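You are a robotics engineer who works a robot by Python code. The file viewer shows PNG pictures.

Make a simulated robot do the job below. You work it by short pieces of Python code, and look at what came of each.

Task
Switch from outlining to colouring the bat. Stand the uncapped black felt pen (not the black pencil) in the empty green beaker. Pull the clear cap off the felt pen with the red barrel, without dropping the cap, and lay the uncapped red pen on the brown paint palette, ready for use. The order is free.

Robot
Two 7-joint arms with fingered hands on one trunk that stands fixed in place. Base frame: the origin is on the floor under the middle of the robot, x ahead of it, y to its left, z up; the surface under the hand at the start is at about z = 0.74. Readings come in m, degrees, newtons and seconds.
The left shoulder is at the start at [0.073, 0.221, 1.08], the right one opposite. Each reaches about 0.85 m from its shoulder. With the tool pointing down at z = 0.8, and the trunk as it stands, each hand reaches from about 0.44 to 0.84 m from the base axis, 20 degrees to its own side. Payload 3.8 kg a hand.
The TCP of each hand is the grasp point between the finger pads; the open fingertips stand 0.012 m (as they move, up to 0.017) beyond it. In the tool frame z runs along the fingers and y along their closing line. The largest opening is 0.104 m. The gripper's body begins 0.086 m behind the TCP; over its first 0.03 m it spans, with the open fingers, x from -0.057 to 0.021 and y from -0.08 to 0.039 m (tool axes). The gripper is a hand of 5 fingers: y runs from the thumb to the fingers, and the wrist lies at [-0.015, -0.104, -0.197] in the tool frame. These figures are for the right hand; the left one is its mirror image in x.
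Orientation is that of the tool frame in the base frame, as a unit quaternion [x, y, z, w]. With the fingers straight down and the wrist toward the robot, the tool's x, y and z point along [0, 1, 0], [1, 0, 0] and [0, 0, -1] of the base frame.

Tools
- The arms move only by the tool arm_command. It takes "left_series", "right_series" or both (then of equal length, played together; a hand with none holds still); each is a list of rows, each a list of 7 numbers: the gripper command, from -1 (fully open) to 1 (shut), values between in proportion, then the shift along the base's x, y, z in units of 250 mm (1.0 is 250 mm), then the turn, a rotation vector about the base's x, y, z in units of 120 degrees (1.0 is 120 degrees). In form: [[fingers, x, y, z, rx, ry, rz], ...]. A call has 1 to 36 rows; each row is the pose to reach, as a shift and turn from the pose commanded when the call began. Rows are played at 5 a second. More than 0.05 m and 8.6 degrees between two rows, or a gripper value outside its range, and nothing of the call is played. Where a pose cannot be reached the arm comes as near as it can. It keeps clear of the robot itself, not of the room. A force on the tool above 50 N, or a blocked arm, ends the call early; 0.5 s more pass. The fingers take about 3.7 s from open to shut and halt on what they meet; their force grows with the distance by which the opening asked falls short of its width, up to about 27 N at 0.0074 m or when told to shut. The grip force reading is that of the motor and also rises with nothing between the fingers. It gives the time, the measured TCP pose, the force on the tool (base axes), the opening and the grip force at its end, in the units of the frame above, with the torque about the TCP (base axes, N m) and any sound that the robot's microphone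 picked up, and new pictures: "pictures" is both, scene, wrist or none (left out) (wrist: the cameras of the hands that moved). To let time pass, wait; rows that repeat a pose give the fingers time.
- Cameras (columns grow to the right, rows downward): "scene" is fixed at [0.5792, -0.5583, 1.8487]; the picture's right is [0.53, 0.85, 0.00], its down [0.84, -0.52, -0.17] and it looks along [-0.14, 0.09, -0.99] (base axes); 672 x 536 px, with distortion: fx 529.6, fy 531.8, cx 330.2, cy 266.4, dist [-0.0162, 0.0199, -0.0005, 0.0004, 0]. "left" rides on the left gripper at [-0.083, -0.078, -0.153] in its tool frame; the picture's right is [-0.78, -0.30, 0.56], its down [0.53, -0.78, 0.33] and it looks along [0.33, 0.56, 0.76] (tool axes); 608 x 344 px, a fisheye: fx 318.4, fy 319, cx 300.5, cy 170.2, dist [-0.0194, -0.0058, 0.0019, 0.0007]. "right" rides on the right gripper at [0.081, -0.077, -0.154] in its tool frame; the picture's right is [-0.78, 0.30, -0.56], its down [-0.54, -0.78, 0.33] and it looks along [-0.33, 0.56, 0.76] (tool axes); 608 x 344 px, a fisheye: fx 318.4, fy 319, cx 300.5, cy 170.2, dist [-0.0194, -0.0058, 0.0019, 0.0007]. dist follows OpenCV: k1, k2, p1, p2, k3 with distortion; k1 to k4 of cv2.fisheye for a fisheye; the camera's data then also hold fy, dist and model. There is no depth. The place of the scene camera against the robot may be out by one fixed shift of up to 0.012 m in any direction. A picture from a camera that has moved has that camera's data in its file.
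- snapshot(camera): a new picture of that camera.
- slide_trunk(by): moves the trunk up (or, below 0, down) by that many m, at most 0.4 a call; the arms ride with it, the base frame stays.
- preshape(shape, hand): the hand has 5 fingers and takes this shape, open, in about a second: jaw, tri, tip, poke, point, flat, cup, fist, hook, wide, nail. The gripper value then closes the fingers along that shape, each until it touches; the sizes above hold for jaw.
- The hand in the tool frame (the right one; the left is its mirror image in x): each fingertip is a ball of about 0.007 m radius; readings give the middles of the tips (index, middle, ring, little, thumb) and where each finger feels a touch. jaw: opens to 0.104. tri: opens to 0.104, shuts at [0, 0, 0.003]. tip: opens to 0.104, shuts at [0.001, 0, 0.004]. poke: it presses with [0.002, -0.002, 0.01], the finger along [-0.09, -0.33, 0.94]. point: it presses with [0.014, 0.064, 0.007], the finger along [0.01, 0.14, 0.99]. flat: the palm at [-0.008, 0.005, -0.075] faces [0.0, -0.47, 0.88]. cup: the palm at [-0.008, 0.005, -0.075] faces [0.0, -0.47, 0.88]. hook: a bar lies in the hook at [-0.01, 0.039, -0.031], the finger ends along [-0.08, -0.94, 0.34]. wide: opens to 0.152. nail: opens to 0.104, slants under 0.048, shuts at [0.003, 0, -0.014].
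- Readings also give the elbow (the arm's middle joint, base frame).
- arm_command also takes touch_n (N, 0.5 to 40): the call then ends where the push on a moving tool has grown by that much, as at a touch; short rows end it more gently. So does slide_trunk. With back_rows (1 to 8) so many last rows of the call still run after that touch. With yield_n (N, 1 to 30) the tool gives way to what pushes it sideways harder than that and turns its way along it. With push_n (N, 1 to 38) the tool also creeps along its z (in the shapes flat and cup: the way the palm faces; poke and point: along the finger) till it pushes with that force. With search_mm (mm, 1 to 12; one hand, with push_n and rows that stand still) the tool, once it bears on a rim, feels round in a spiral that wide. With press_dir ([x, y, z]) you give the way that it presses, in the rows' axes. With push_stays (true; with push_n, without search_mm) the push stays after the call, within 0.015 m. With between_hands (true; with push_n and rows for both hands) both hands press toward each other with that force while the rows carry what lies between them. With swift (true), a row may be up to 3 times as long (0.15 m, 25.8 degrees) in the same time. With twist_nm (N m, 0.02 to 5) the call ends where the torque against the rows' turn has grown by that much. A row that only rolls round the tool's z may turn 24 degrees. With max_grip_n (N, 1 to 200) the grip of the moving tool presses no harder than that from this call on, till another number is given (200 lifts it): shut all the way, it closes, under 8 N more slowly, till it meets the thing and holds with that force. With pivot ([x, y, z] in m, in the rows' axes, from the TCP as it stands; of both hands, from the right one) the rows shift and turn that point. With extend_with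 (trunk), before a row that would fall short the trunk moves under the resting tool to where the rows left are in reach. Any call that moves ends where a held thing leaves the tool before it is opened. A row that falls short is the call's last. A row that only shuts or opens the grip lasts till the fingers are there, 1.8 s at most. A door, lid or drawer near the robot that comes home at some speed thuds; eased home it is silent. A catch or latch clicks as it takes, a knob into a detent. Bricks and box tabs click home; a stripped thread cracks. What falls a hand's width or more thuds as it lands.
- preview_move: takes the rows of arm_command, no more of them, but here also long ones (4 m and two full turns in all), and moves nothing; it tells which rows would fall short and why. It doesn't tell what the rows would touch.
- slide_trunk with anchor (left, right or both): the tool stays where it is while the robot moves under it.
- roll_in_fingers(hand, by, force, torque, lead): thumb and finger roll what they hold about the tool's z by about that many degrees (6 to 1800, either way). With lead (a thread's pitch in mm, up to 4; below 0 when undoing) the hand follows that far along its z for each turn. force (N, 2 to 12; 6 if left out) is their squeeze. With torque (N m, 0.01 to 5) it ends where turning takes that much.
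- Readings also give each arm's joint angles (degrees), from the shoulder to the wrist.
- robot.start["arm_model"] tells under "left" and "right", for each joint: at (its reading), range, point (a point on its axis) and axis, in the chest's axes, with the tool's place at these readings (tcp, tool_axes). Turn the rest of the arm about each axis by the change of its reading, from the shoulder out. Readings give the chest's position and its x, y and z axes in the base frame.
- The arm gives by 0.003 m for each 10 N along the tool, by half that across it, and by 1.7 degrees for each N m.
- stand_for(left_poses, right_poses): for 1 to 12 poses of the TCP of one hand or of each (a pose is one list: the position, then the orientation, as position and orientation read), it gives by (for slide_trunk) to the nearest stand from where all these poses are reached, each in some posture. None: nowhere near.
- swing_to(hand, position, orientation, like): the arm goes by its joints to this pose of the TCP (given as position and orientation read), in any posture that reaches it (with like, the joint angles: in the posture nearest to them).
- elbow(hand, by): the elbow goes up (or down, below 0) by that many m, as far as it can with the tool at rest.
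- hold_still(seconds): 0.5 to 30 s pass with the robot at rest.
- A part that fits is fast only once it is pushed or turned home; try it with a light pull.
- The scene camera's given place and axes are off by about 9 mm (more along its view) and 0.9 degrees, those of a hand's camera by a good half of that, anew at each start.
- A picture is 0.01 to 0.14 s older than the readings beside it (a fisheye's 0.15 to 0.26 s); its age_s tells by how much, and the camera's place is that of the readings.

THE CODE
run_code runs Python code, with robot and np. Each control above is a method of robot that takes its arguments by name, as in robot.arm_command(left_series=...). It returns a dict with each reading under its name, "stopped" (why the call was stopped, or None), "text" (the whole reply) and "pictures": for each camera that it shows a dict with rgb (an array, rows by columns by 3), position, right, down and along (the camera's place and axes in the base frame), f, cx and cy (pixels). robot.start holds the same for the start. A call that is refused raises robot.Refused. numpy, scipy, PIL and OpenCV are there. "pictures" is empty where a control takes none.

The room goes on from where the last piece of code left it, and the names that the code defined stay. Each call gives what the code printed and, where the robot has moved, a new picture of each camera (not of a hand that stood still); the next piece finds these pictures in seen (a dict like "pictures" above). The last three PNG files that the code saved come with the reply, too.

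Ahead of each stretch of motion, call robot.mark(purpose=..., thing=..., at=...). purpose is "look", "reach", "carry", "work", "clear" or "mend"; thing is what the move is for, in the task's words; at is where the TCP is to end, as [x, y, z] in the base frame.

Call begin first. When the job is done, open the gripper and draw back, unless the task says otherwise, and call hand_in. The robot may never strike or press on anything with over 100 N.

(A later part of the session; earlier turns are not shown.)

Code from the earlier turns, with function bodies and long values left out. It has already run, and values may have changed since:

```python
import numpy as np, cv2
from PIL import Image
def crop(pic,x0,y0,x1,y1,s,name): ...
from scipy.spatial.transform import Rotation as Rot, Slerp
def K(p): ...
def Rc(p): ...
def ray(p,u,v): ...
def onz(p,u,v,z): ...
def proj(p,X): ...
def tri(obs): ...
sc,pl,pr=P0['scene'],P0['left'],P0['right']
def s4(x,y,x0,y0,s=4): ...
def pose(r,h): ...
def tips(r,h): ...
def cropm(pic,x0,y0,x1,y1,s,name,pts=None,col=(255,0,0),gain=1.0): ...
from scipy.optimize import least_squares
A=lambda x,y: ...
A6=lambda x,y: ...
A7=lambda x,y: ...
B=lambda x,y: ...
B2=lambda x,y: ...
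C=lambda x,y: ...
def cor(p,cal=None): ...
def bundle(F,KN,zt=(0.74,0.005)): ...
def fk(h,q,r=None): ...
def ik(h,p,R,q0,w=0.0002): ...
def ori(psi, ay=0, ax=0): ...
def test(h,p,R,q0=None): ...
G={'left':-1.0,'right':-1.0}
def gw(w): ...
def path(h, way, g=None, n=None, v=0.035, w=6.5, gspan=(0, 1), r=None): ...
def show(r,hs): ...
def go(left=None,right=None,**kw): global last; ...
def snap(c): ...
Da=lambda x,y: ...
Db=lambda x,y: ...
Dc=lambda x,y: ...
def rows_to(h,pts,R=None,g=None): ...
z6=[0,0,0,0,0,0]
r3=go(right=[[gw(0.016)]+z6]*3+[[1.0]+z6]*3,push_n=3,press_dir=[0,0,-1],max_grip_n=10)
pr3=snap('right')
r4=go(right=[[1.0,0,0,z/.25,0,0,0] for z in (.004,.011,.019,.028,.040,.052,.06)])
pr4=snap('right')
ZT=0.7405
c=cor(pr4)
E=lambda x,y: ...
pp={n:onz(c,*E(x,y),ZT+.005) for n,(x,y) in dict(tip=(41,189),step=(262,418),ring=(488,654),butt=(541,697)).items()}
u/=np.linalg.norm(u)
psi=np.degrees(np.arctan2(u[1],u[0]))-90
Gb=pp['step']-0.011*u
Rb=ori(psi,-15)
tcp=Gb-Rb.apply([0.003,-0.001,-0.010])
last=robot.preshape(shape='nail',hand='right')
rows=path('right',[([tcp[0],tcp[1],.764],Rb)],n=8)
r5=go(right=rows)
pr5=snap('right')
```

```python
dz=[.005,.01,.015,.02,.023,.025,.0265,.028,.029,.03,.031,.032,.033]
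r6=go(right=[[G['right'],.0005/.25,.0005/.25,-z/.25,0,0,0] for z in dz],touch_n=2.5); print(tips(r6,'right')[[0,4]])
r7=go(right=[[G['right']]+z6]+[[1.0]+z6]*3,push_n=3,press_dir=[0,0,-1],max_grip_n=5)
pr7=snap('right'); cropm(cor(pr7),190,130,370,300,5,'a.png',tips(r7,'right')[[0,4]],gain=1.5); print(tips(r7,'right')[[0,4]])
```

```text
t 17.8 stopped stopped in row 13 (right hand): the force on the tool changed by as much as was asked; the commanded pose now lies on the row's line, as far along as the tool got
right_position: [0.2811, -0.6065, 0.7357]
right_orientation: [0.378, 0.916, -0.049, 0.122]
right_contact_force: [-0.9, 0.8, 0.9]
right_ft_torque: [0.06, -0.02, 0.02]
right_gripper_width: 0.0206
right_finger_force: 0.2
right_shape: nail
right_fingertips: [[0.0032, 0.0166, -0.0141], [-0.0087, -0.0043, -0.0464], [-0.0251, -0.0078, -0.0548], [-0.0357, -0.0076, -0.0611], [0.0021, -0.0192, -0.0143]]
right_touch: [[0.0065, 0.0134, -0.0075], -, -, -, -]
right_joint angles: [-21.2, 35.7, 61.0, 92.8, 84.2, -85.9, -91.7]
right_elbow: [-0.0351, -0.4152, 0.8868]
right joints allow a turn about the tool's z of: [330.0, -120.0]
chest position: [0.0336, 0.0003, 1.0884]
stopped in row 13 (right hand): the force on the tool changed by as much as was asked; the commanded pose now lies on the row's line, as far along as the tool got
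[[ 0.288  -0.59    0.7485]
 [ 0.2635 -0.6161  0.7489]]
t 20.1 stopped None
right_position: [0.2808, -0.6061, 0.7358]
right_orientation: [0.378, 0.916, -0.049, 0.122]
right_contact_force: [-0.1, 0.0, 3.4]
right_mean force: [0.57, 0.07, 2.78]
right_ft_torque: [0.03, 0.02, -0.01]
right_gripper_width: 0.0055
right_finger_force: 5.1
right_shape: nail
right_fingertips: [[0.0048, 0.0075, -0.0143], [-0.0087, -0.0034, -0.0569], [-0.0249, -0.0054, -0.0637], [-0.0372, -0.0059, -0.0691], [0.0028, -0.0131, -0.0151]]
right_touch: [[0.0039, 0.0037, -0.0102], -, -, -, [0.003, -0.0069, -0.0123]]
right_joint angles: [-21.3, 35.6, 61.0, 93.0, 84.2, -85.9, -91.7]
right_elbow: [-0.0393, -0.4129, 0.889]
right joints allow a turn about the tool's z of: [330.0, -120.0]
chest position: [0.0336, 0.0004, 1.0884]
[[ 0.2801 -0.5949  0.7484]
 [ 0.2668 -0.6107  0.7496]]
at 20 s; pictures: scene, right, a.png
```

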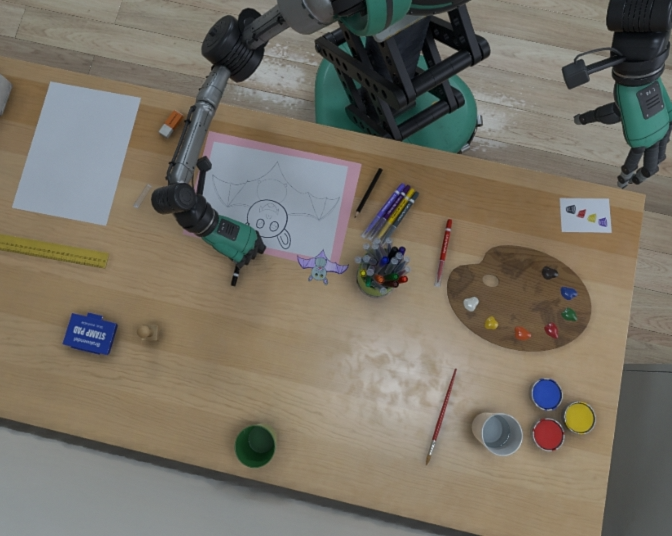

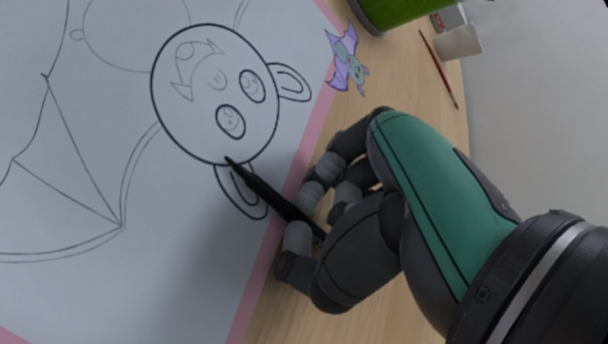

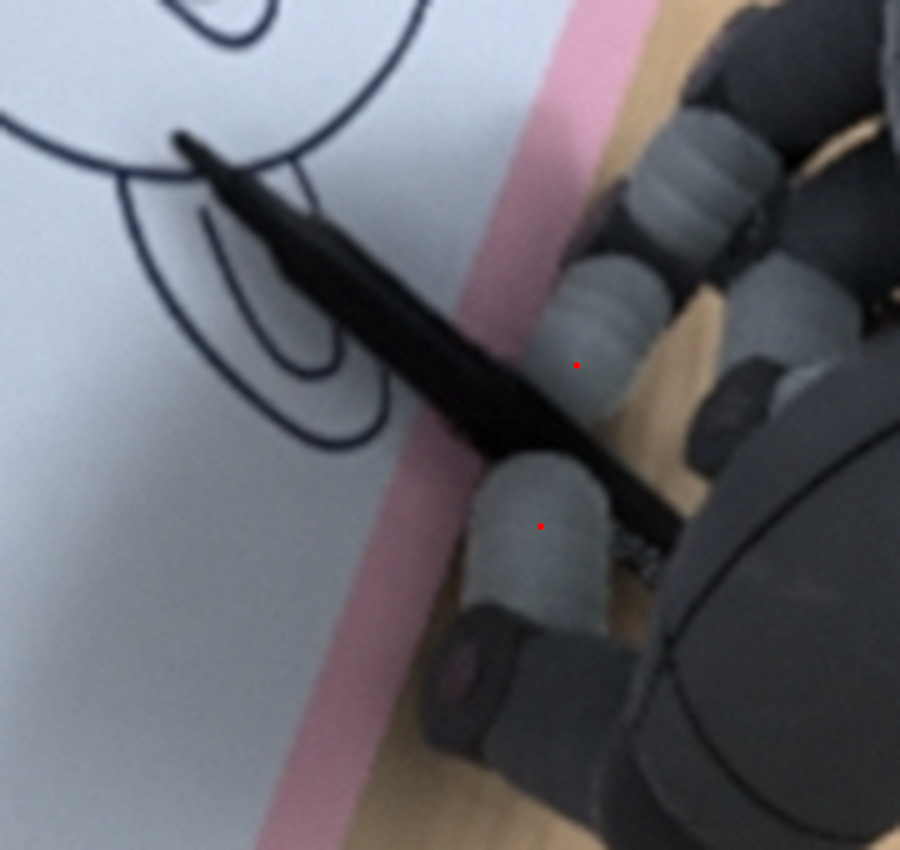

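```python
robot.mark(purpose='carry',thing='black felt pen to the empty green beaker',at=[.625,-.762,.85])
r8=go(right=[[1.0,0,0,z/.25,0,0,0] for z in (.004,.011,.019,.027,.035,.043,.051,.059)])
pr8=snap('right'); sc8=snap('scene'); cropm(cor(pr8),190,130,370,300,5,'a.png',tips(r8,'right')[[0,4]],gain=1.5)
cropm(cor(sc8),190,210,290,310,8,'b.png',tips(r8,'right')[[0,4]],gain=1.5)
```

```text
t 22.1 stopped None
right_position: [0.2815, -0.6056, 0.7928]
right_orientation: [0.378, 0.916, -0.049, 0.122]
right_contact_force: [-0.1, 0.6, -0.3]
right_ft_torque: [0.03, 0.01, 0.01]
right_gripper_width: 0.0053
right_finger_force: 3.3
right_shape: nail
right_fingertips: [[0.0042, 0.0076, -0.0133], [-0.0092, -0.004, -0.0544], [-0.025, -0.0058, -0.0612], [-0.0356, -0.007, -0.0672], [0.0018, -0.0131, -0.0156]]
right_touch: [[0.0019, 0.0034, -0.01], -, -, -, [0.0031, -0.0067, -0.0119]]
right_joint angles: [-22.3, 38.7, 66.6, 97.0, 86.5, -91.2, -85.7]
right_elbow: [-0.0393, -0.4263, 0.8987]
right joints allow a turn about the tool's z of: [330.0, -120.0]
chest position: [0.0338, 0.0001, 1.0884]
at 22 s; pictures: scene, right, a.png, b.png
```

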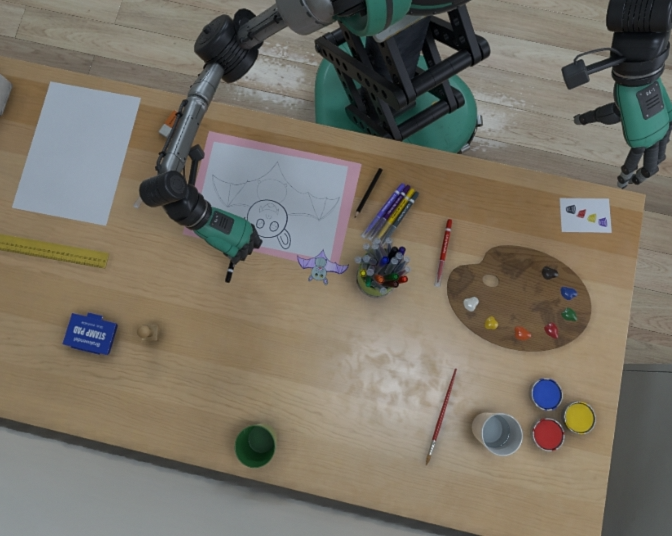

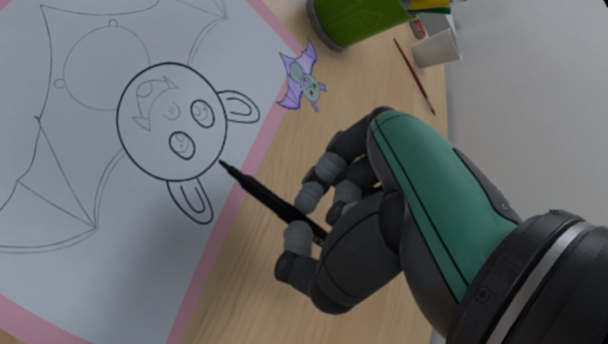

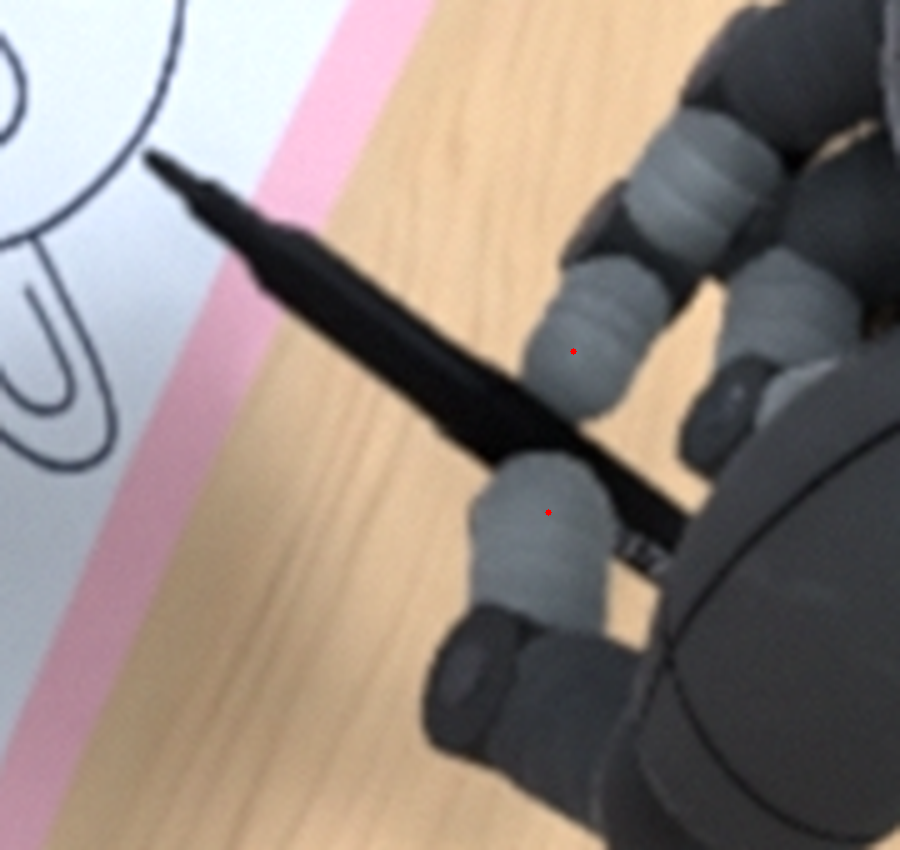

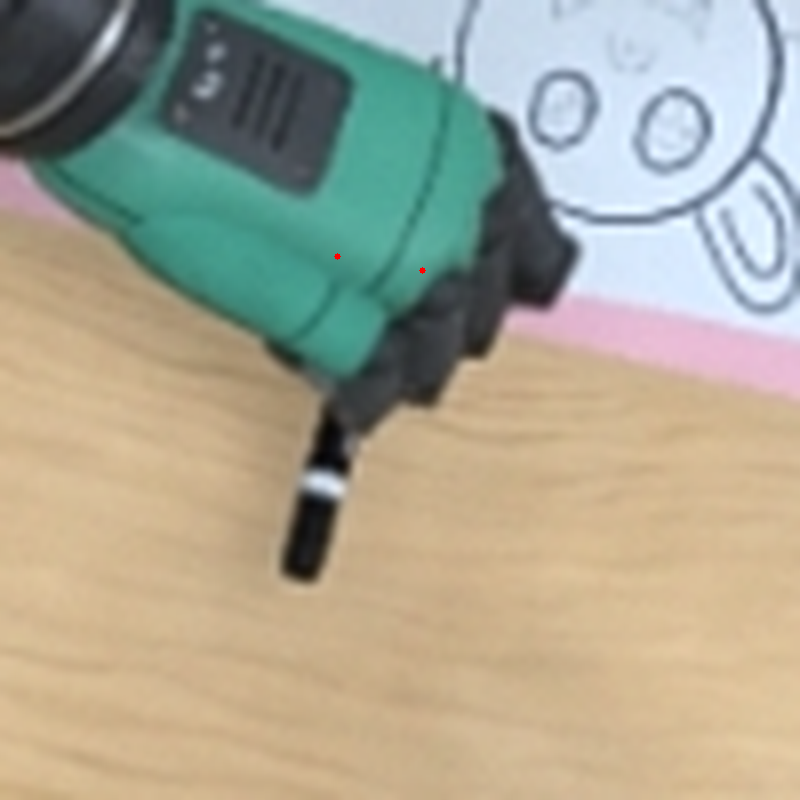

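```python
def pen_in_hand(r,h,g,obs,d0):
    # obs: (pic,u,v,s) with s the signed distance from the pinch along the pen
    p,R=pose(r,h); Gp=p+R.apply(g)
    def f(x):
        d=x[:3]/np.linalg.norm(x[:3]); o=[[np.linalg.norm(x[:3])-1],[x[3]/.002]]
        for pic,u_,v_,s in obs: o.append(proj(cor(pic),Gp+R.apply(d)*(s+x[3]))[0]-[u_,v_])
        return np.concatenate(o)
    o=least_squares(f,list(d0)+[0]); return o.x[:3]/np.linalg.norm(o.x[:3]),o.x[3],o.fun
gp=np.array([.003,-.002,-.011])
print('before',pen_in_hand(r7,'right',gp,[(pr7,*E(174,131),.054)],[.97,0,-.26]))
d,ds,fu=pen_in_hand(r8,'right',gp,[(pr8,*E(143,151),.054),(sc8,*s4(299,582,190,210,8),-.083)],[.97,0,-.26]); print(d,ds,fu)
c=cor(sc)
print('bottom',onz(c,*s4(415,290,220,410,10),ZT+.004))
for h in (.08,.09,.1,.11,.12): print(h,onz(c,*s4(350,365,220,410,10),ZT+h))
print('white rim',tri([(c,502,434),(cor(pr),*s4(886,77,80,0))]))
BK=np.array([.623,-.764])
def campic(h,p,R,ref,rref):
    p0,Q0=pose(rref,h); D=R*Q0.inv(); q=dict(cor(ref)); q['position']=p+D.apply(q['position']-p0)
    for k in ('right','down','along'): q[k]=D.apply(q[k])
    return q
th=np.linspace(0,2*np.pi,40)
def ring(c,r,z): return np.c_[c[0]+r*np.cos(th),c[1]+r*np.sin(th),np.full_like(th,z)]
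ims=[]
for p,R in (([.62,-.765,.95],ori(-80,72)),([.58,-.74,.95],ori(-70,62)),([.54,-.72,.945],ori(-55,55)),([.62,-.765,.86],ori(-80,72))):
    q=campic('right',np.array(p),R,pr8,r8); im=pr8['rgb'].copy()
    for uv in proj(q,np.vstack([ring(BK,.037,ZT+.095),ring(BK,.03,ZT)])): cv2.circle(im,tuple(int(a) for a in uv),1,(255,0,0),-1)
    ims.append(im)
Image.fromarray(np.vstack([np.hstack(ims[:2]),np.hstack(ims[2:])])).save('a.png')
for psi in (-70,-80,-90):
    rows=path('right',[([.43,-.66,.91],ori(-15,30)),([.62,-.765,.95],ori(psi,75))]); p0,Q0=pose(last,'right')
    rows+=rows_to('right',[[.62,-.765,.85]],ori(psi,75)); print(psi,len(rows),robot.preview_move(right_series=rows)['text'])
```

```text
before (array([0.9839, 0.1757, 0.0339]), np.float64(0.0017680968874439539), array([0.0002, 0.884 , 0.1866, 0.1582]))
[ 0.9931 -0.0169 -0.1157] 0.0028939577017381927 [ 0.      1.447   0.5516  0.397   0.0133 -1.1687]
bottom [ 0.6243 -0.7646  0.7445]
0.08 [ 0.6254 -0.7674  0.8205]
0.09 [ 0.6248 -0.7654  0.8305]
0.1 [ 0.6242 -0.7634  0.8405]
0.11 [ 0.6236 -0.7614  0.8505]
0.12 [ 0.6231 -0.7593  0.8605]
white rim (array([ 0.844 , -0.3734,  0.8358]), [0.0006933315463507986, 0.0006933315463508422])
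-70 30 right hand would fall short: row 30 (row 30: the arm is stretched; short by 0.056 m and 0.0 degrees; the last pose is in reach with the trunk moved by -0.15 m; with extend_with the robot looks for a place from which the rows are in reach)
right fingertips at the last pose, as now bent (base frame): [[0.611, -0.777, 0.858], [0.566, -0.78, 0.856], [0.555, -0.782, 0.842], [0.547, -0.784, 0.833], [0.601, -0.758, 0.857]]
-80 32 every row is in reach
right fingertips at the last pose, as now bent (base frame): [[0.609, -0.775, 0.858], [0.564, -0.771, 0.856], [0.553, -0.771, 0.842], [0.545, -0.771, 0.833], [0.603, -0.755, 0.857]]
-90 33 every row is in reach
right fingertips at the last pose, as now bent (base frame): [[0.607, -0.773, 0.858], [0.564, -0.761, 0.856], [0.553, -0.759, 0.842], [0.545, -0.758, 0.833], [0.605, -0.752, 0.857]]
at 22 s; pictures: scene, a.png
```

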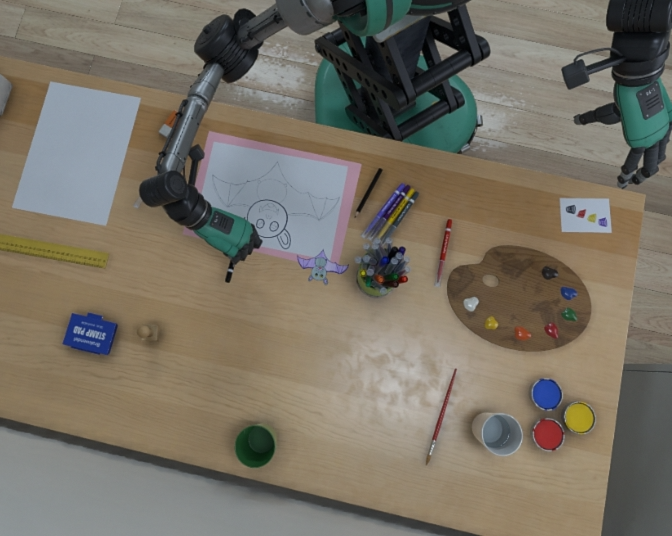

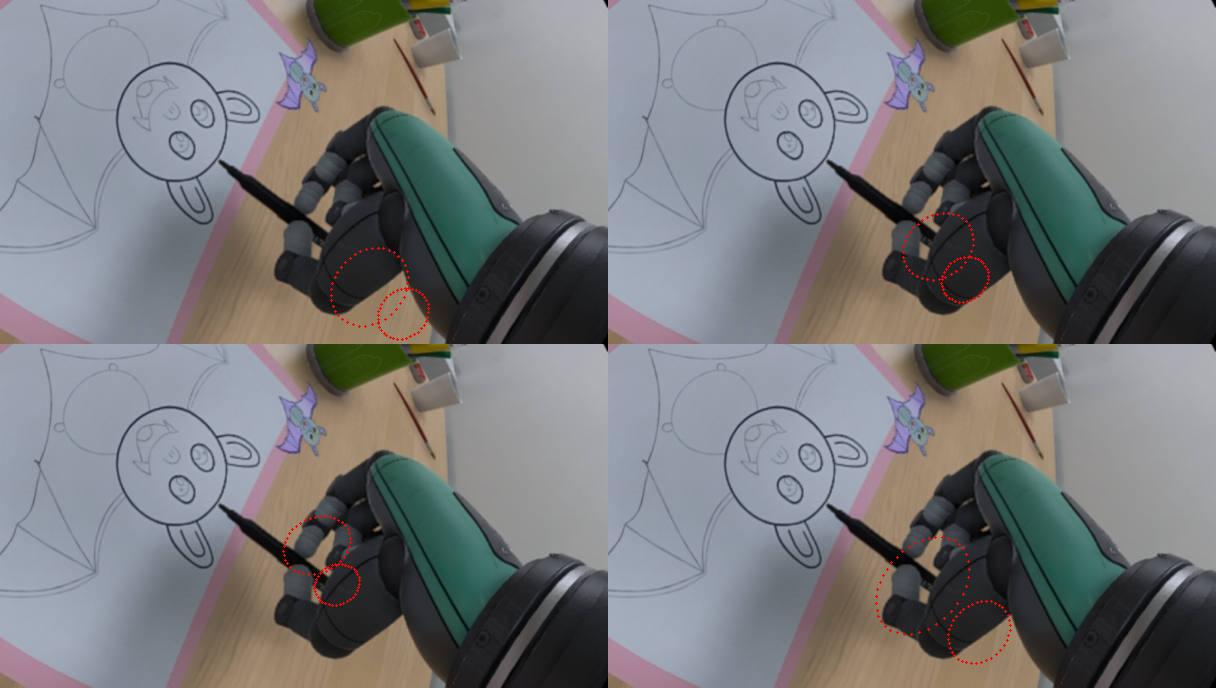

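```python
BK=np.array([.6245,-.7648]); Rk=ori(-85,78)
hov=np.array([BK[0]-.004,BK[1],.95])-Rk.apply(gp)
Rm=Slerp([0,1],Rot.concatenate([pose(last,'right')[1],Rk]))(.5)
rows=path('right',[([.45,-.69,.905],Rm),(hov,Rk)])
pv=robot.preview_move(right_series=rows); print(len(rows),pv['text'])
q=last['right_joint angles']; p0,Q0=pose(last,'right')
for r_ in rows[::3]:
    p=p0+np.array(r_[1:4])*.25; R=Rot.from_rotvec(np.radians(np.array(r_[4:])*120))*Q0
    q,e,ea=ik('right',p,R,q); pts=fk('right',q)[2]
    print(np.round(q),round(e,4),'el',pts[3],'wr',pts[5],'cam',p+R.apply([.081,-.077,-.154]),'butt',p+R.apply(gp-d*.083))
if pv['text'].startswith('every'):
    r9=go(right=rows)
    pr9=snap('right'); sc9=snap('scene'); p,R=pose(r9,'right')
    mk=np.vstack([ring(BK,.037,ZT+.095),ring(BK,.028,ZT),p+R.apply(gp+d*.056),p+R.apply(gp-d*.081)])
    cropm(cor(pr9),200,130,460,344,4,'a.png',mk,gain=1.5); cropm(cor(sc9),190,400,300,510,8,'b.png',mk,gain=1.5)
```

```text
30 every row is in reach
right fingertips at the last pose, as now bent (base frame): [[0.618, -0.775, 0.952], [0.575, -0.767, 0.948], [0.564, -0.766, 0.934], [0.556, -0.766, 0.924], [0.614, -0.754, 0.951]]
[-22.  39.  67.  97.  87. -91. -85.] 0.0 el [-0.0374 -0.4253  0.9003] wr [ 0.1817 -0.6551  0.9873] cam [ 0.1441 -0.5776  0.9211] butt [ 0.3359 -0.6609  0.8157]
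[-19.  42.  66.  92.  89. -91. -80.] 0.0 el [-0.0217 -0.4355  0.9033] wr [ 0.1876 -0.673   0.9938] cam [ 0.1592 -0.5867  0.9342] butt [ 0.3472 -0.6764  0.8271]
[-12.  47.  65.  82.  94. -88. -69.] 0.0 el [ 0.0084 -0.4524  0.9114] wr [ 0.1997 -0.7046  1.0021] cam [ 0.1923 -0.6046  0.9602] butt [ 0.3707 -0.7059  0.8471]
[ -5.  51.  62.  74.  97. -83. -57.] 0.0 el [ 0.0371 -0.464   0.9193] wr [ 0.2145 -0.7283  1.0033] cam [ 0.2312 -0.6225  0.9854] butt [ 0.3972 -0.7327  0.8623]
[  3.  53.  57.  67.  99. -74. -45.] 0.0 el [ 0.0612 -0.4686  0.9229] wr [ 0.2332 -0.7394  0.997 ] cam [ 0.272  -0.6382  1.0052] butt [ 0.4252 -0.7522  0.8696]
[ 10.  53.  52.  64.  98. -64. -32.] 0.0 el [ 0.0828 -0.4676  0.9212] wr [ 0.2583 -0.7387  0.9852] cam [ 0.315  -0.6524  1.0189] butt [ 0.4563 -0.7645  0.8695]
[ 17.  52.  46.  62.  95. -51. -17.] 0.0 el [ 0.1041 -0.4639  0.9184] wr [ 0.2916 -0.7285  0.9752] cam [ 0.3603 -0.6656  1.0313] butt [ 0.4918 -0.7705  0.8683]
[ 24.  51.  38.  60.  88. -38.   3.] 0.0 el [ 0.1282 -0.46    0.919 ] wr [ 0.3343 -0.7117  0.9699] cam [ 0.4077 -0.6785  1.0429] butt [ 0.5325 -0.7714  0.8678]
[ 36.  49.  30.  55.  69. -29.  29.] 0.0 el [ 0.1666 -0.4505  0.9231] wr [ 0.385  -0.6925  0.9693] cam [ 0.4556 -0.6913  1.0519] butt [ 0.5775 -0.7692  0.8677]
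[ 46.  45.  28.  50.  52. -26.  46.] 0.0 el [ 0.2009 -0.4383  0.9302] wr [ 0.4195 -0.6811  0.9708] cam [ 0.4851 -0.6993  1.0555] butt [ 0.6071 -0.7673  0.8675]
t 28.3 stopped None
right_position: [0.6297, -0.7667, 0.9477]
right_orientation: [0.776, 0.036, 0.629, -0.028]
right_contact_force: [0.0, -0.3, -0.5]
right_ft_torque: [-0.02, -0.01, 0.02]
right_gripper_width: 0.0043
right_finger_force: 3.0
right_shape: nail
right_fingertips: [[0.0042, 0.0076, -0.0133], [-0.0103, -0.0036, -0.0529], [-0.025, -0.0058, -0.0612], [-0.037, -0.0074, -0.0661], [0.0033, -0.0122, -0.0151]]
right_touch: [[0.0027, 0.003, -0.0094], -, -, -, [0.0002, -0.0058, -0.0102]]
right_joint angles: [43.5, 50.6, 18.0, 49.5, 53.8, -21.3, 57.6]
right_elbow: [0.1897, -0.4524, 0.9406]
right joints allow a turn about the tool's z of: [60.0, 0.0]
chest position: [0.034, 0.0001, 1.0884]
at 28 s; pictures: scene, right, a.png, b.png
```

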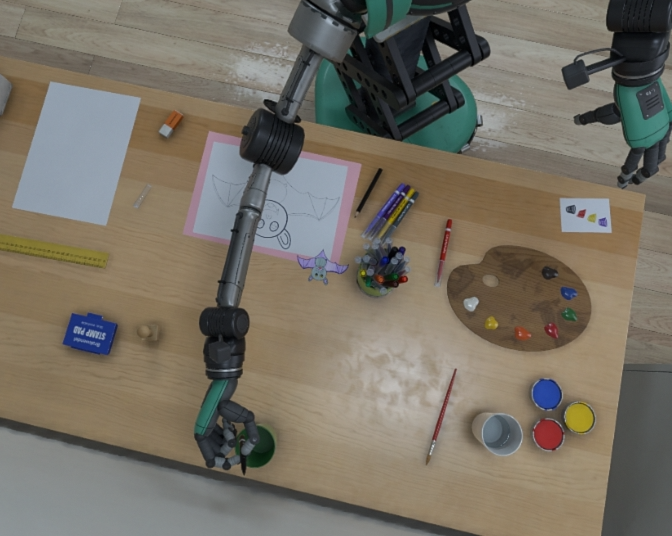

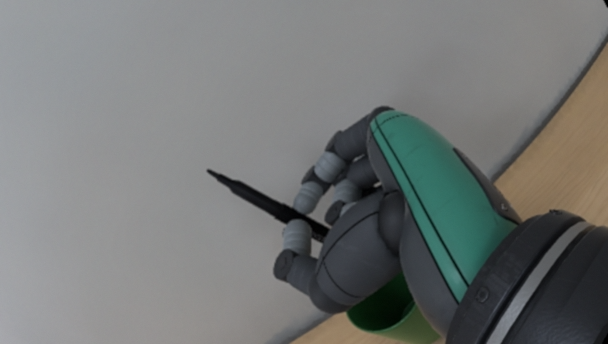

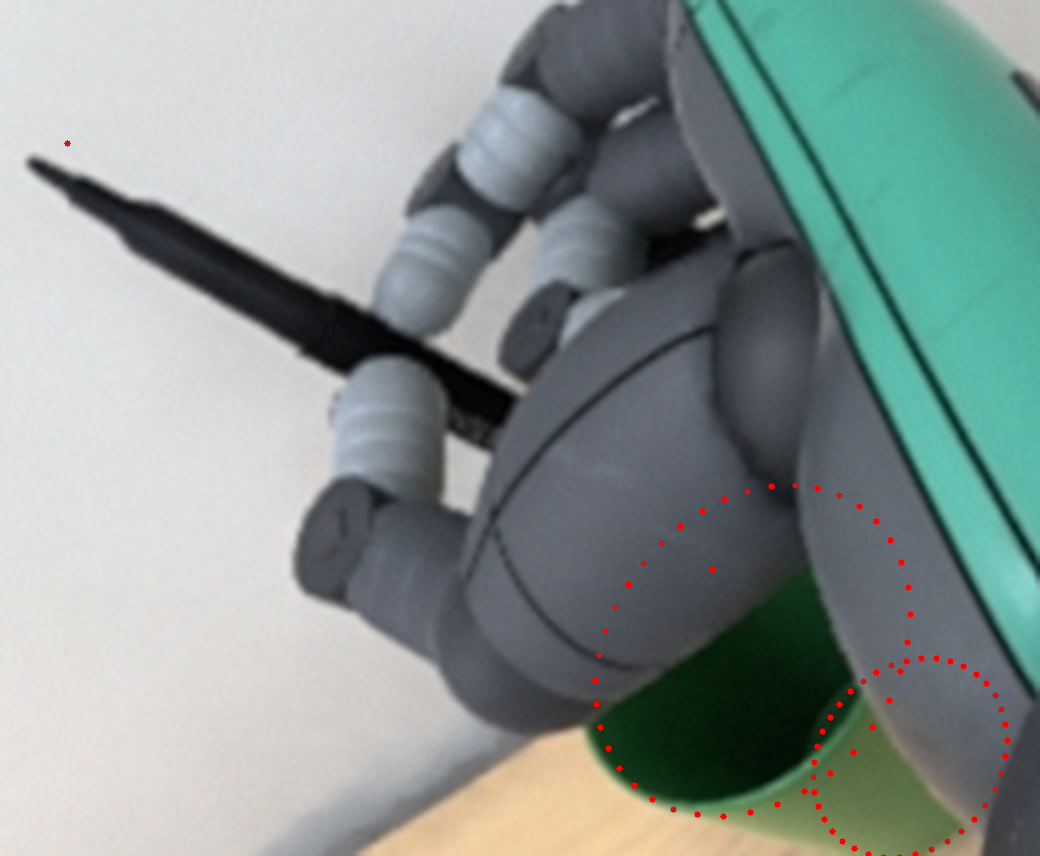

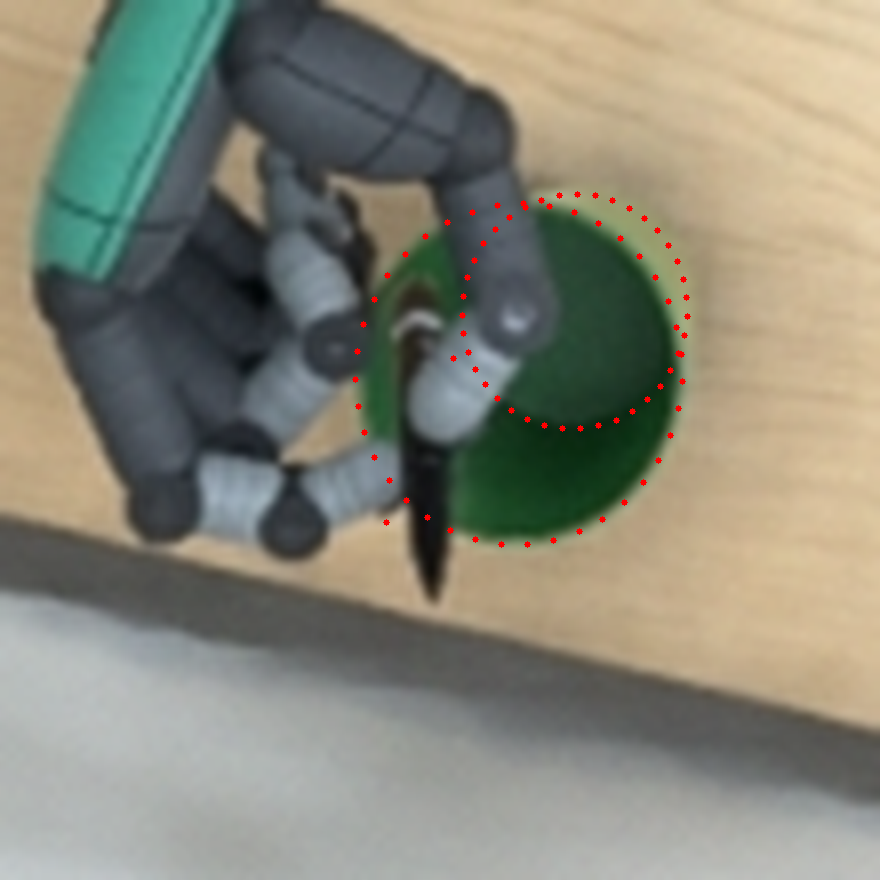

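```python
p,R=pose(r9,'right')
T,e=tri([(cor(pr9),*s4(27,159,200,130,4)),(cor(sc9),*s4(433,607,190,400,8))]); print(T,e,R.inv().apply(T-p))
d,ds,fu=pen_in_hand(r9,'right',gp,[(pr9,*s4(27,159,200,130,4),.056),(sc9,*s4(433,607,190,400,8),.056),(sc9,*s4(416,296,190,400,8),-.081)],[1,0,0]); print(d,ds,fu)
print('pinch',p+R.apply(gp),'dir',R.apply(d),'butt',p+R.apply(gp-d*.081))
print(tips(r9,'right'))
c=cor(sc9)
for n,(x,y,z) in dict(midDIP=(335,347,.945),midPIP=(237,448,.943),idxDIP=(293,522,.955),idxPIP=(163,505,.957),thIP=(517,317,.955)).items():
    P=onz(c,*s4(x,y,190,400,8),z); print(n,P,R.inv().apply(P-p))
cropm(c,205,410,275,490,12,'b.png',tips(r9,'right'),gain=1.7)
```

```text
[ 0.6419 -0.7655  1.0068] [0.0007199423533459636, 0.0007199423533458704] [ 0.0604 -0.     -0.0002]
[0.9914 0.0183 0.1292] 0.0023685553441825276 [-0.      1.1843 -0.2593 -0.0307 -1.2843 -1.825  -0.871  -1.6336]
pinch [ 0.6194 -0.7656  0.9529] dir [0.3318 0.0137 0.9432] butt [ 0.5925 -0.7667  0.8765]
[[ 0.6183 -0.7754  0.9546]
 [ 0.5757 -0.768   0.9486]
 [ 0.5644 -0.7669  0.9359]
 [ 0.557  -0.766   0.9252]
 [ 0.6146 -0.7558  0.954 ]]
midDIP [ 0.5944 -0.7715  0.945 ] [-0.01    0.0015 -0.0343]
midPIP [ 0.6008 -0.7986  0.943 ] [-0.0112  0.0291 -0.03  ]
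idxDIP [ 0.6184 -0.793   0.955 ] [ 0.0043  0.0251 -0.0149]
idxPIP [ 0.6019 -0.8127  0.957 ] [ 0.0024  0.0433 -0.0331]
thIP [ 0.6083 -0.7353  0.955 ] [ 0.0034 -0.0332 -0.0196]
at 28 s; pictures: b.png
```

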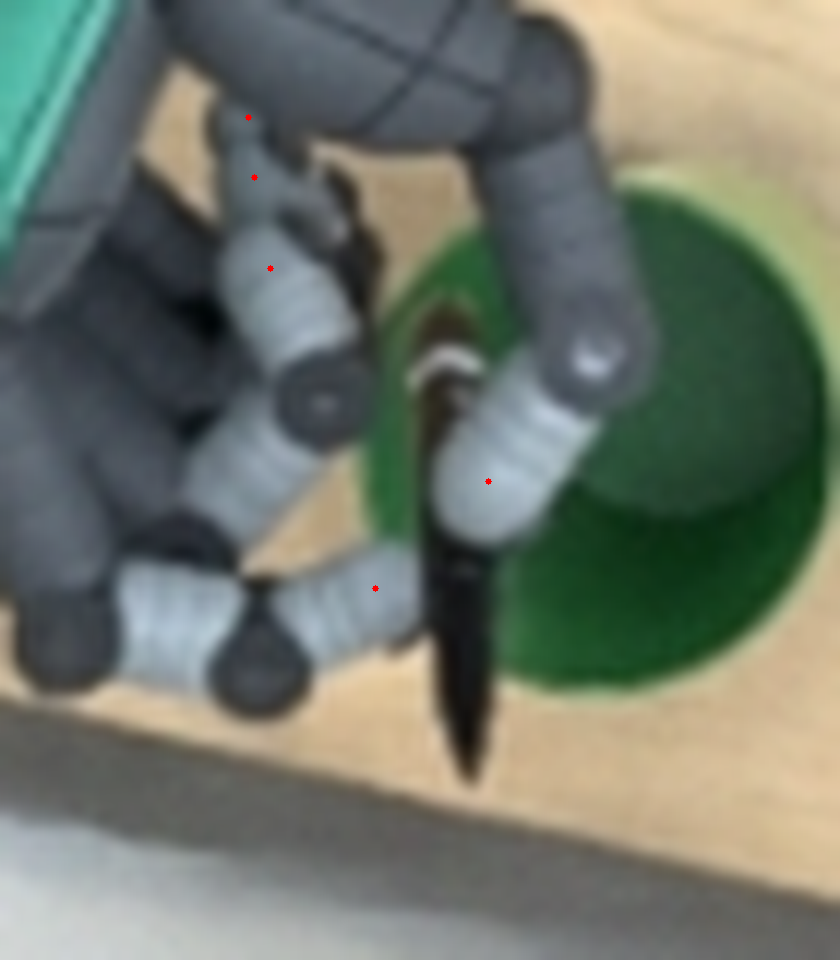

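```python
rimH=[s4(x,y,200,130,4) for x,y in ((585,735),(605,772),(650,802),(700,812),(750,805),(800,780),(840,738),(866,698))]
rimS=[s4(x,y,220,410,10) for x,y in ((145,365),(350,582),(558,365),(350,148),(205,215),(205,517),(495,517))]
def f(x): return [np.linalg.norm(onz(cor(pic),*uv,x[2])[:2]-x[:2])-x[3] for pic,L in ((pr9,rimH),(sc,rimS)) for uv in L]
o=least_squares(f,[.624,-.765,.835,.037]); print(o.x,o.fun); BK=o.x[:2]; ZR=o.x[2]
c=cor(sc9)
for n,(x,y,z) in dict(midDIPout=(350,445,.945),ringDIPout=(378,290,.932),litDIPout=(357,205,.92)).items():
    P=onz(c,*s4(x,y,205,410,12),z); print(n,P,R.inv().apply(P-p))
Rk=ori(-85,93); ZR=max(ZR,.835)
w1=np.array([BK[0]-.009,BK[1],.938])-Rk.apply(gp); w2=np.array([BK[0]-.014,BK[1]-.001,ZR+.058])-Rk.apply(gp)
rows=path('right',[(w1,ori(-85,91)),(w2,Rk)],v=.012,w=4)
pv=robot.preview_move(right_series=rows); print(len(rows),pv['text'])
if pv['text'].startswith('every'):
    r10=go(right=rows)
    pr10=snap('right'); sc10=snap('scene'); p,R=pose(r10,'right')
    mk=np.vstack([ring(BK,.037,ZR),p+R.apply(gp+d*.058),p+R.apply(gp-d*.079)])
    cropm(cor(pr10),190,130,450,344,4,'a.png',mk,gain=1.5); cropm(cor(sc10),215,405,285,485,12,'b.png',mk,gain=1.7)
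```

```text
[ 0.624  -0.763   0.8438  0.0366] [-0.0006 -0.0003 -0.0007 -0.0004  0.0001  0.0003 -0.0006 -0.0007 -0.      0.0003  0.001   0.0011  0.0005 -0.0006  0.0005]
midDIPout [ 0.6012 -0.7712  0.945 ] [-0.0086  0.0019 -0.0276]
ringDIPout [ 0.5862 -0.7608  0.932 ] [-0.0242 -0.0099 -0.0386]
litDIPout [ 0.5751 -0.7602  0.92  ] [-0.0382 -0.0115 -0.0469]
9 every row is in reach
right fingertips at the last pose, as now bent (base frame): [[0.609, -0.773, 0.901], [0.569, -0.765, 0.885], [0.561, -0.764, 0.869], [0.557, -0.763, 0.857], [0.605, -0.754, 0.9]]
t 31.0 stopped None
right_position: [0.6205, -0.7653, 0.8965]
right_orientation: [0.689, 0.031, 0.724, -0.031]
right_contact_force: [0.0, 0.1, -0.4]
right_ft_torque: [0.03, -0.01, -0.02]
right_gripper_width: 0.0043
right_finger_force: 3.1
right_shape: nail
right_fingertips: [[0.0042, 0.0076, -0.0133], [-0.0103, -0.0036, -0.0529], [-0.025, -0.0058, -0.0612], [-0.037, -0.0074, -0.0661], [0.0033, -0.0122, -0.0151]]
right_touch: [[0.0008, 0.0034, -0.0086], -, -, -, [0.0011, -0.0064, -0.0089]]
right_joint angles: [48.8, 38.8, 38.5, 35.9, 106.3, -21.2, -13.1]
right_elbow: [0.2191, -0.4188, 0.9178]
right joints allow a turn about the tool's z of: [0.0, 0.0]
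chest position: [0.0338, 0.0, 1.0886]
at 31 s; pictures: scene, right, a.png, b.png
```

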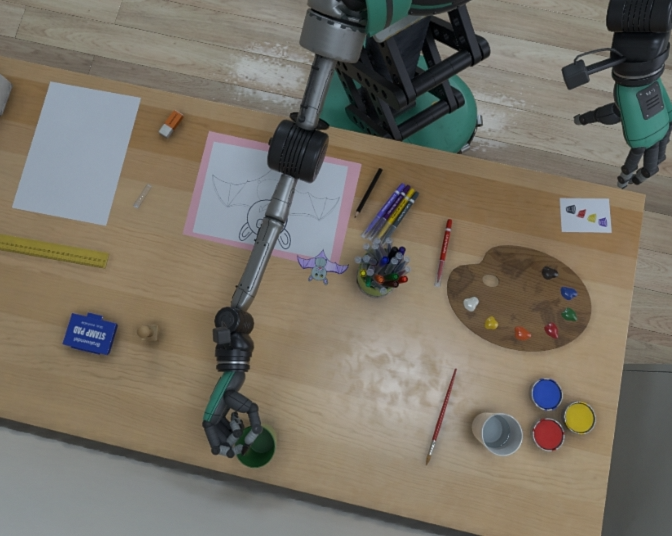

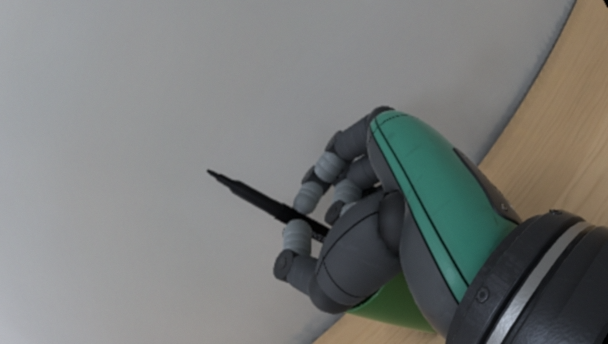

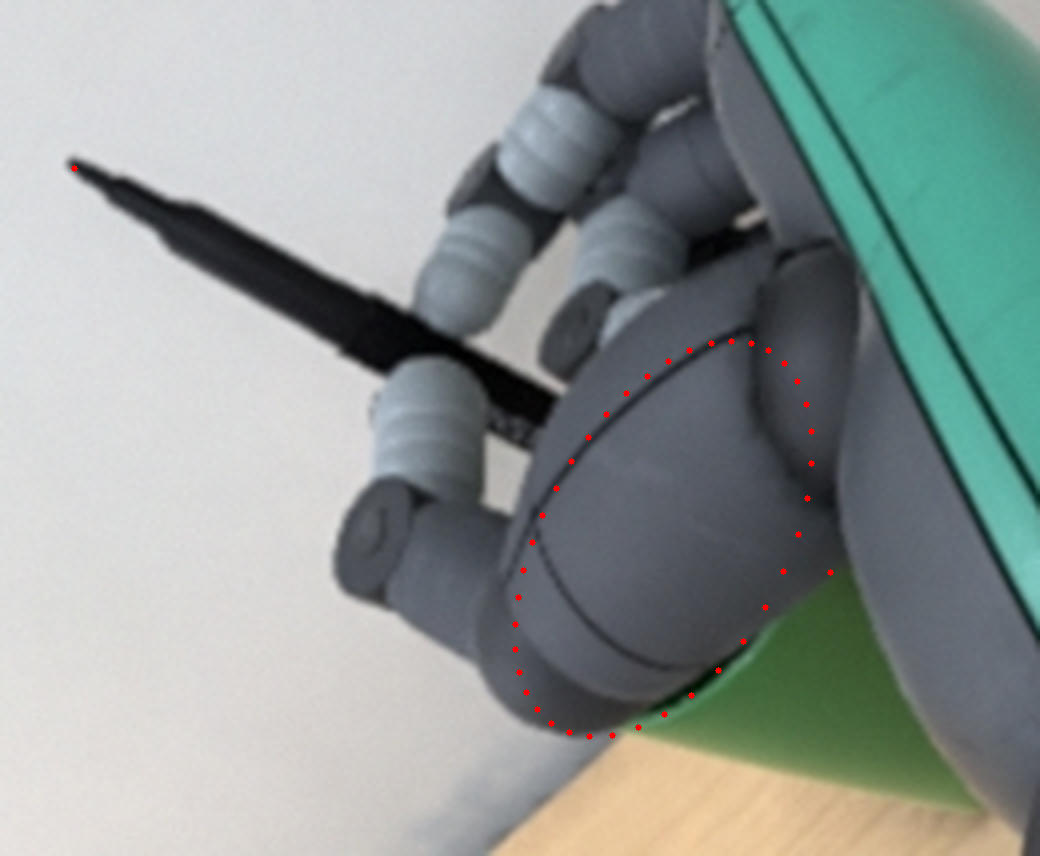

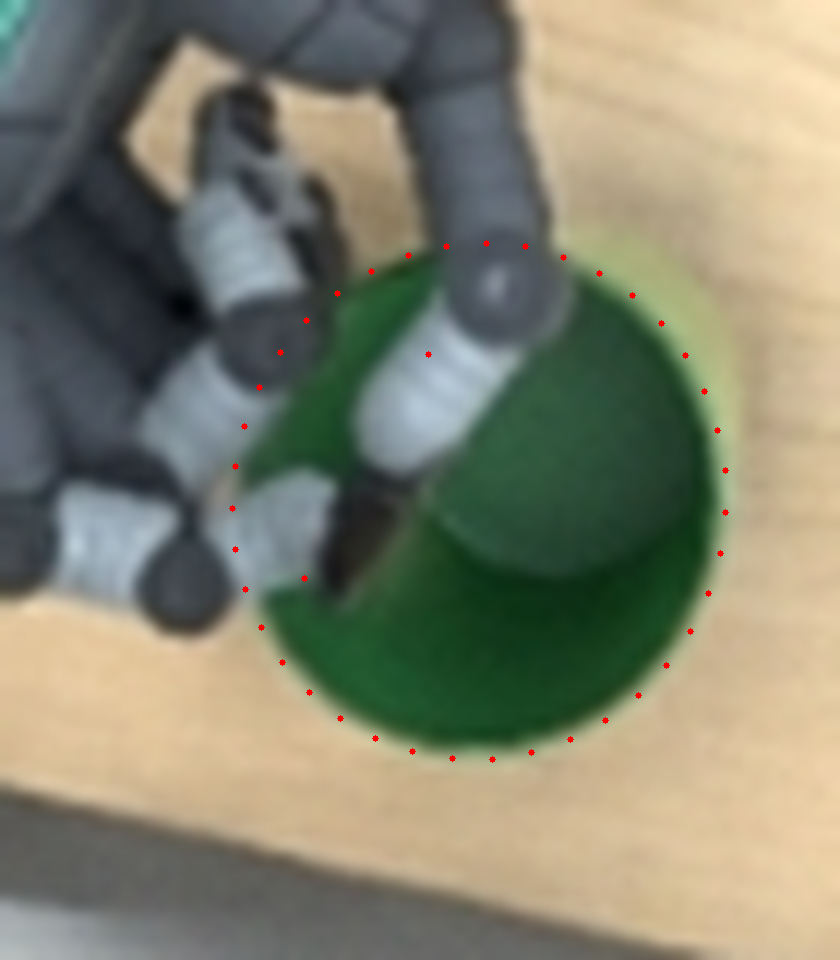

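```python
rows=[[1.0,-.001/.25,0,-z/.25,0,0,0] for z in (.004,.009,.014,.018,.022,.025,.028,.030)]
pv=robot.preview_move(right_series=rows); print(pv['text'])
if pv['text'].startswith('every'):
    r11=go(right=rows,touch_n=2)
    sc11=snap('scene'); cropm(cor(sc11),215,405,285,485,10,'a.png',ring(BK,.037,ZR),gain=1.7)
    if r11['stopped'] is None:
        robot.mark(purpose='clear',thing='black felt pen in the green beaker',at=[.55,-.74,.96])
        r12=go(right=[[gw(0.026)]+z6]*2)
        sc12=snap('scene'); cropm(cor(sc12),215,405,285,485,10,'b.png',ring(BK,.037,ZR),gain=1.7)
```

```text
every row is in reach
right fingertips at the last pose, as now bent (base frame): [[0.608, -0.773, 0.871], [0.568, -0.765, 0.855], [0.56, -0.764, 0.839], [0.556, -0.763, 0.827], [0.604, -0.754, 0.87]]
t 33.0 stopped None
right_position: [0.6208, -0.7639, 0.8675]
right_orientation: [0.688, 0.03, 0.724, -0.031]
right_contact_force: [0.0, 0.4, -0.2]
right_ft_torque: [0.0, -0.02, -0.01]
right_gripper_width: 0.0045
right_finger_force: 2.5
right_shape: nail
right_fingertips: [[0.0042, 0.0076, -0.0133], [-0.0103, -0.0036, -0.0529], [-0.025, -0.0058, -0.0612], [-0.037, -0.0074, -0.0661], [0.0018, -0.012, -0.0155]]
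right_touch: [[0.0011, 0.0033, -0.0083], -, -, -, [0.0016, -0.0079, -0.0108]]
right_joint angles: [53.8, 38.6, 45.6, 25.8, 110.1, -26.2, -28.3]
right_elbow: [0.2283, -0.4204, 0.9345]
right joints allow a turn about the tool's z of: [0.0, 0.0]
chest position: [0.0338, 0.0, 1.0886]
t 34.7 stopped None
right_position: [0.6207, -0.7642, 0.8676]
right_orientation: [0.688, 0.03, 0.724, -0.031]
right_contact_force: [-0.5, 0.7, -1.0]
right_mean force: [-0.25, 0.11, 0.04]
right_ft_torque: [0.02, 0.0, -0.02]
right_gripper_width: 0.0262
right_finger_force: 0.1
right_shape: nail
right_fingertips: [[0.0019, 0.02, -0.0137], [-0.0096, -0.0041, -0.0473], [-0.0242, -0.0072, -0.0566], [-0.0356, -0.0073, -0.0621], [0.0025, -0.0213, -0.0151]]
right_joint angles: [53.8, 38.6, 45.5, 25.8, 110.1, -26.2, -28.3]
right_elbow: [0.2283, -0.4204, 0.9345]
right joints allow a turn about the tool's z of: [0.0, 0.0]
chest position: [0.0338, 0.0, 1.0886]
at 35 s; pictures: scene, right, a.png, b.png
```

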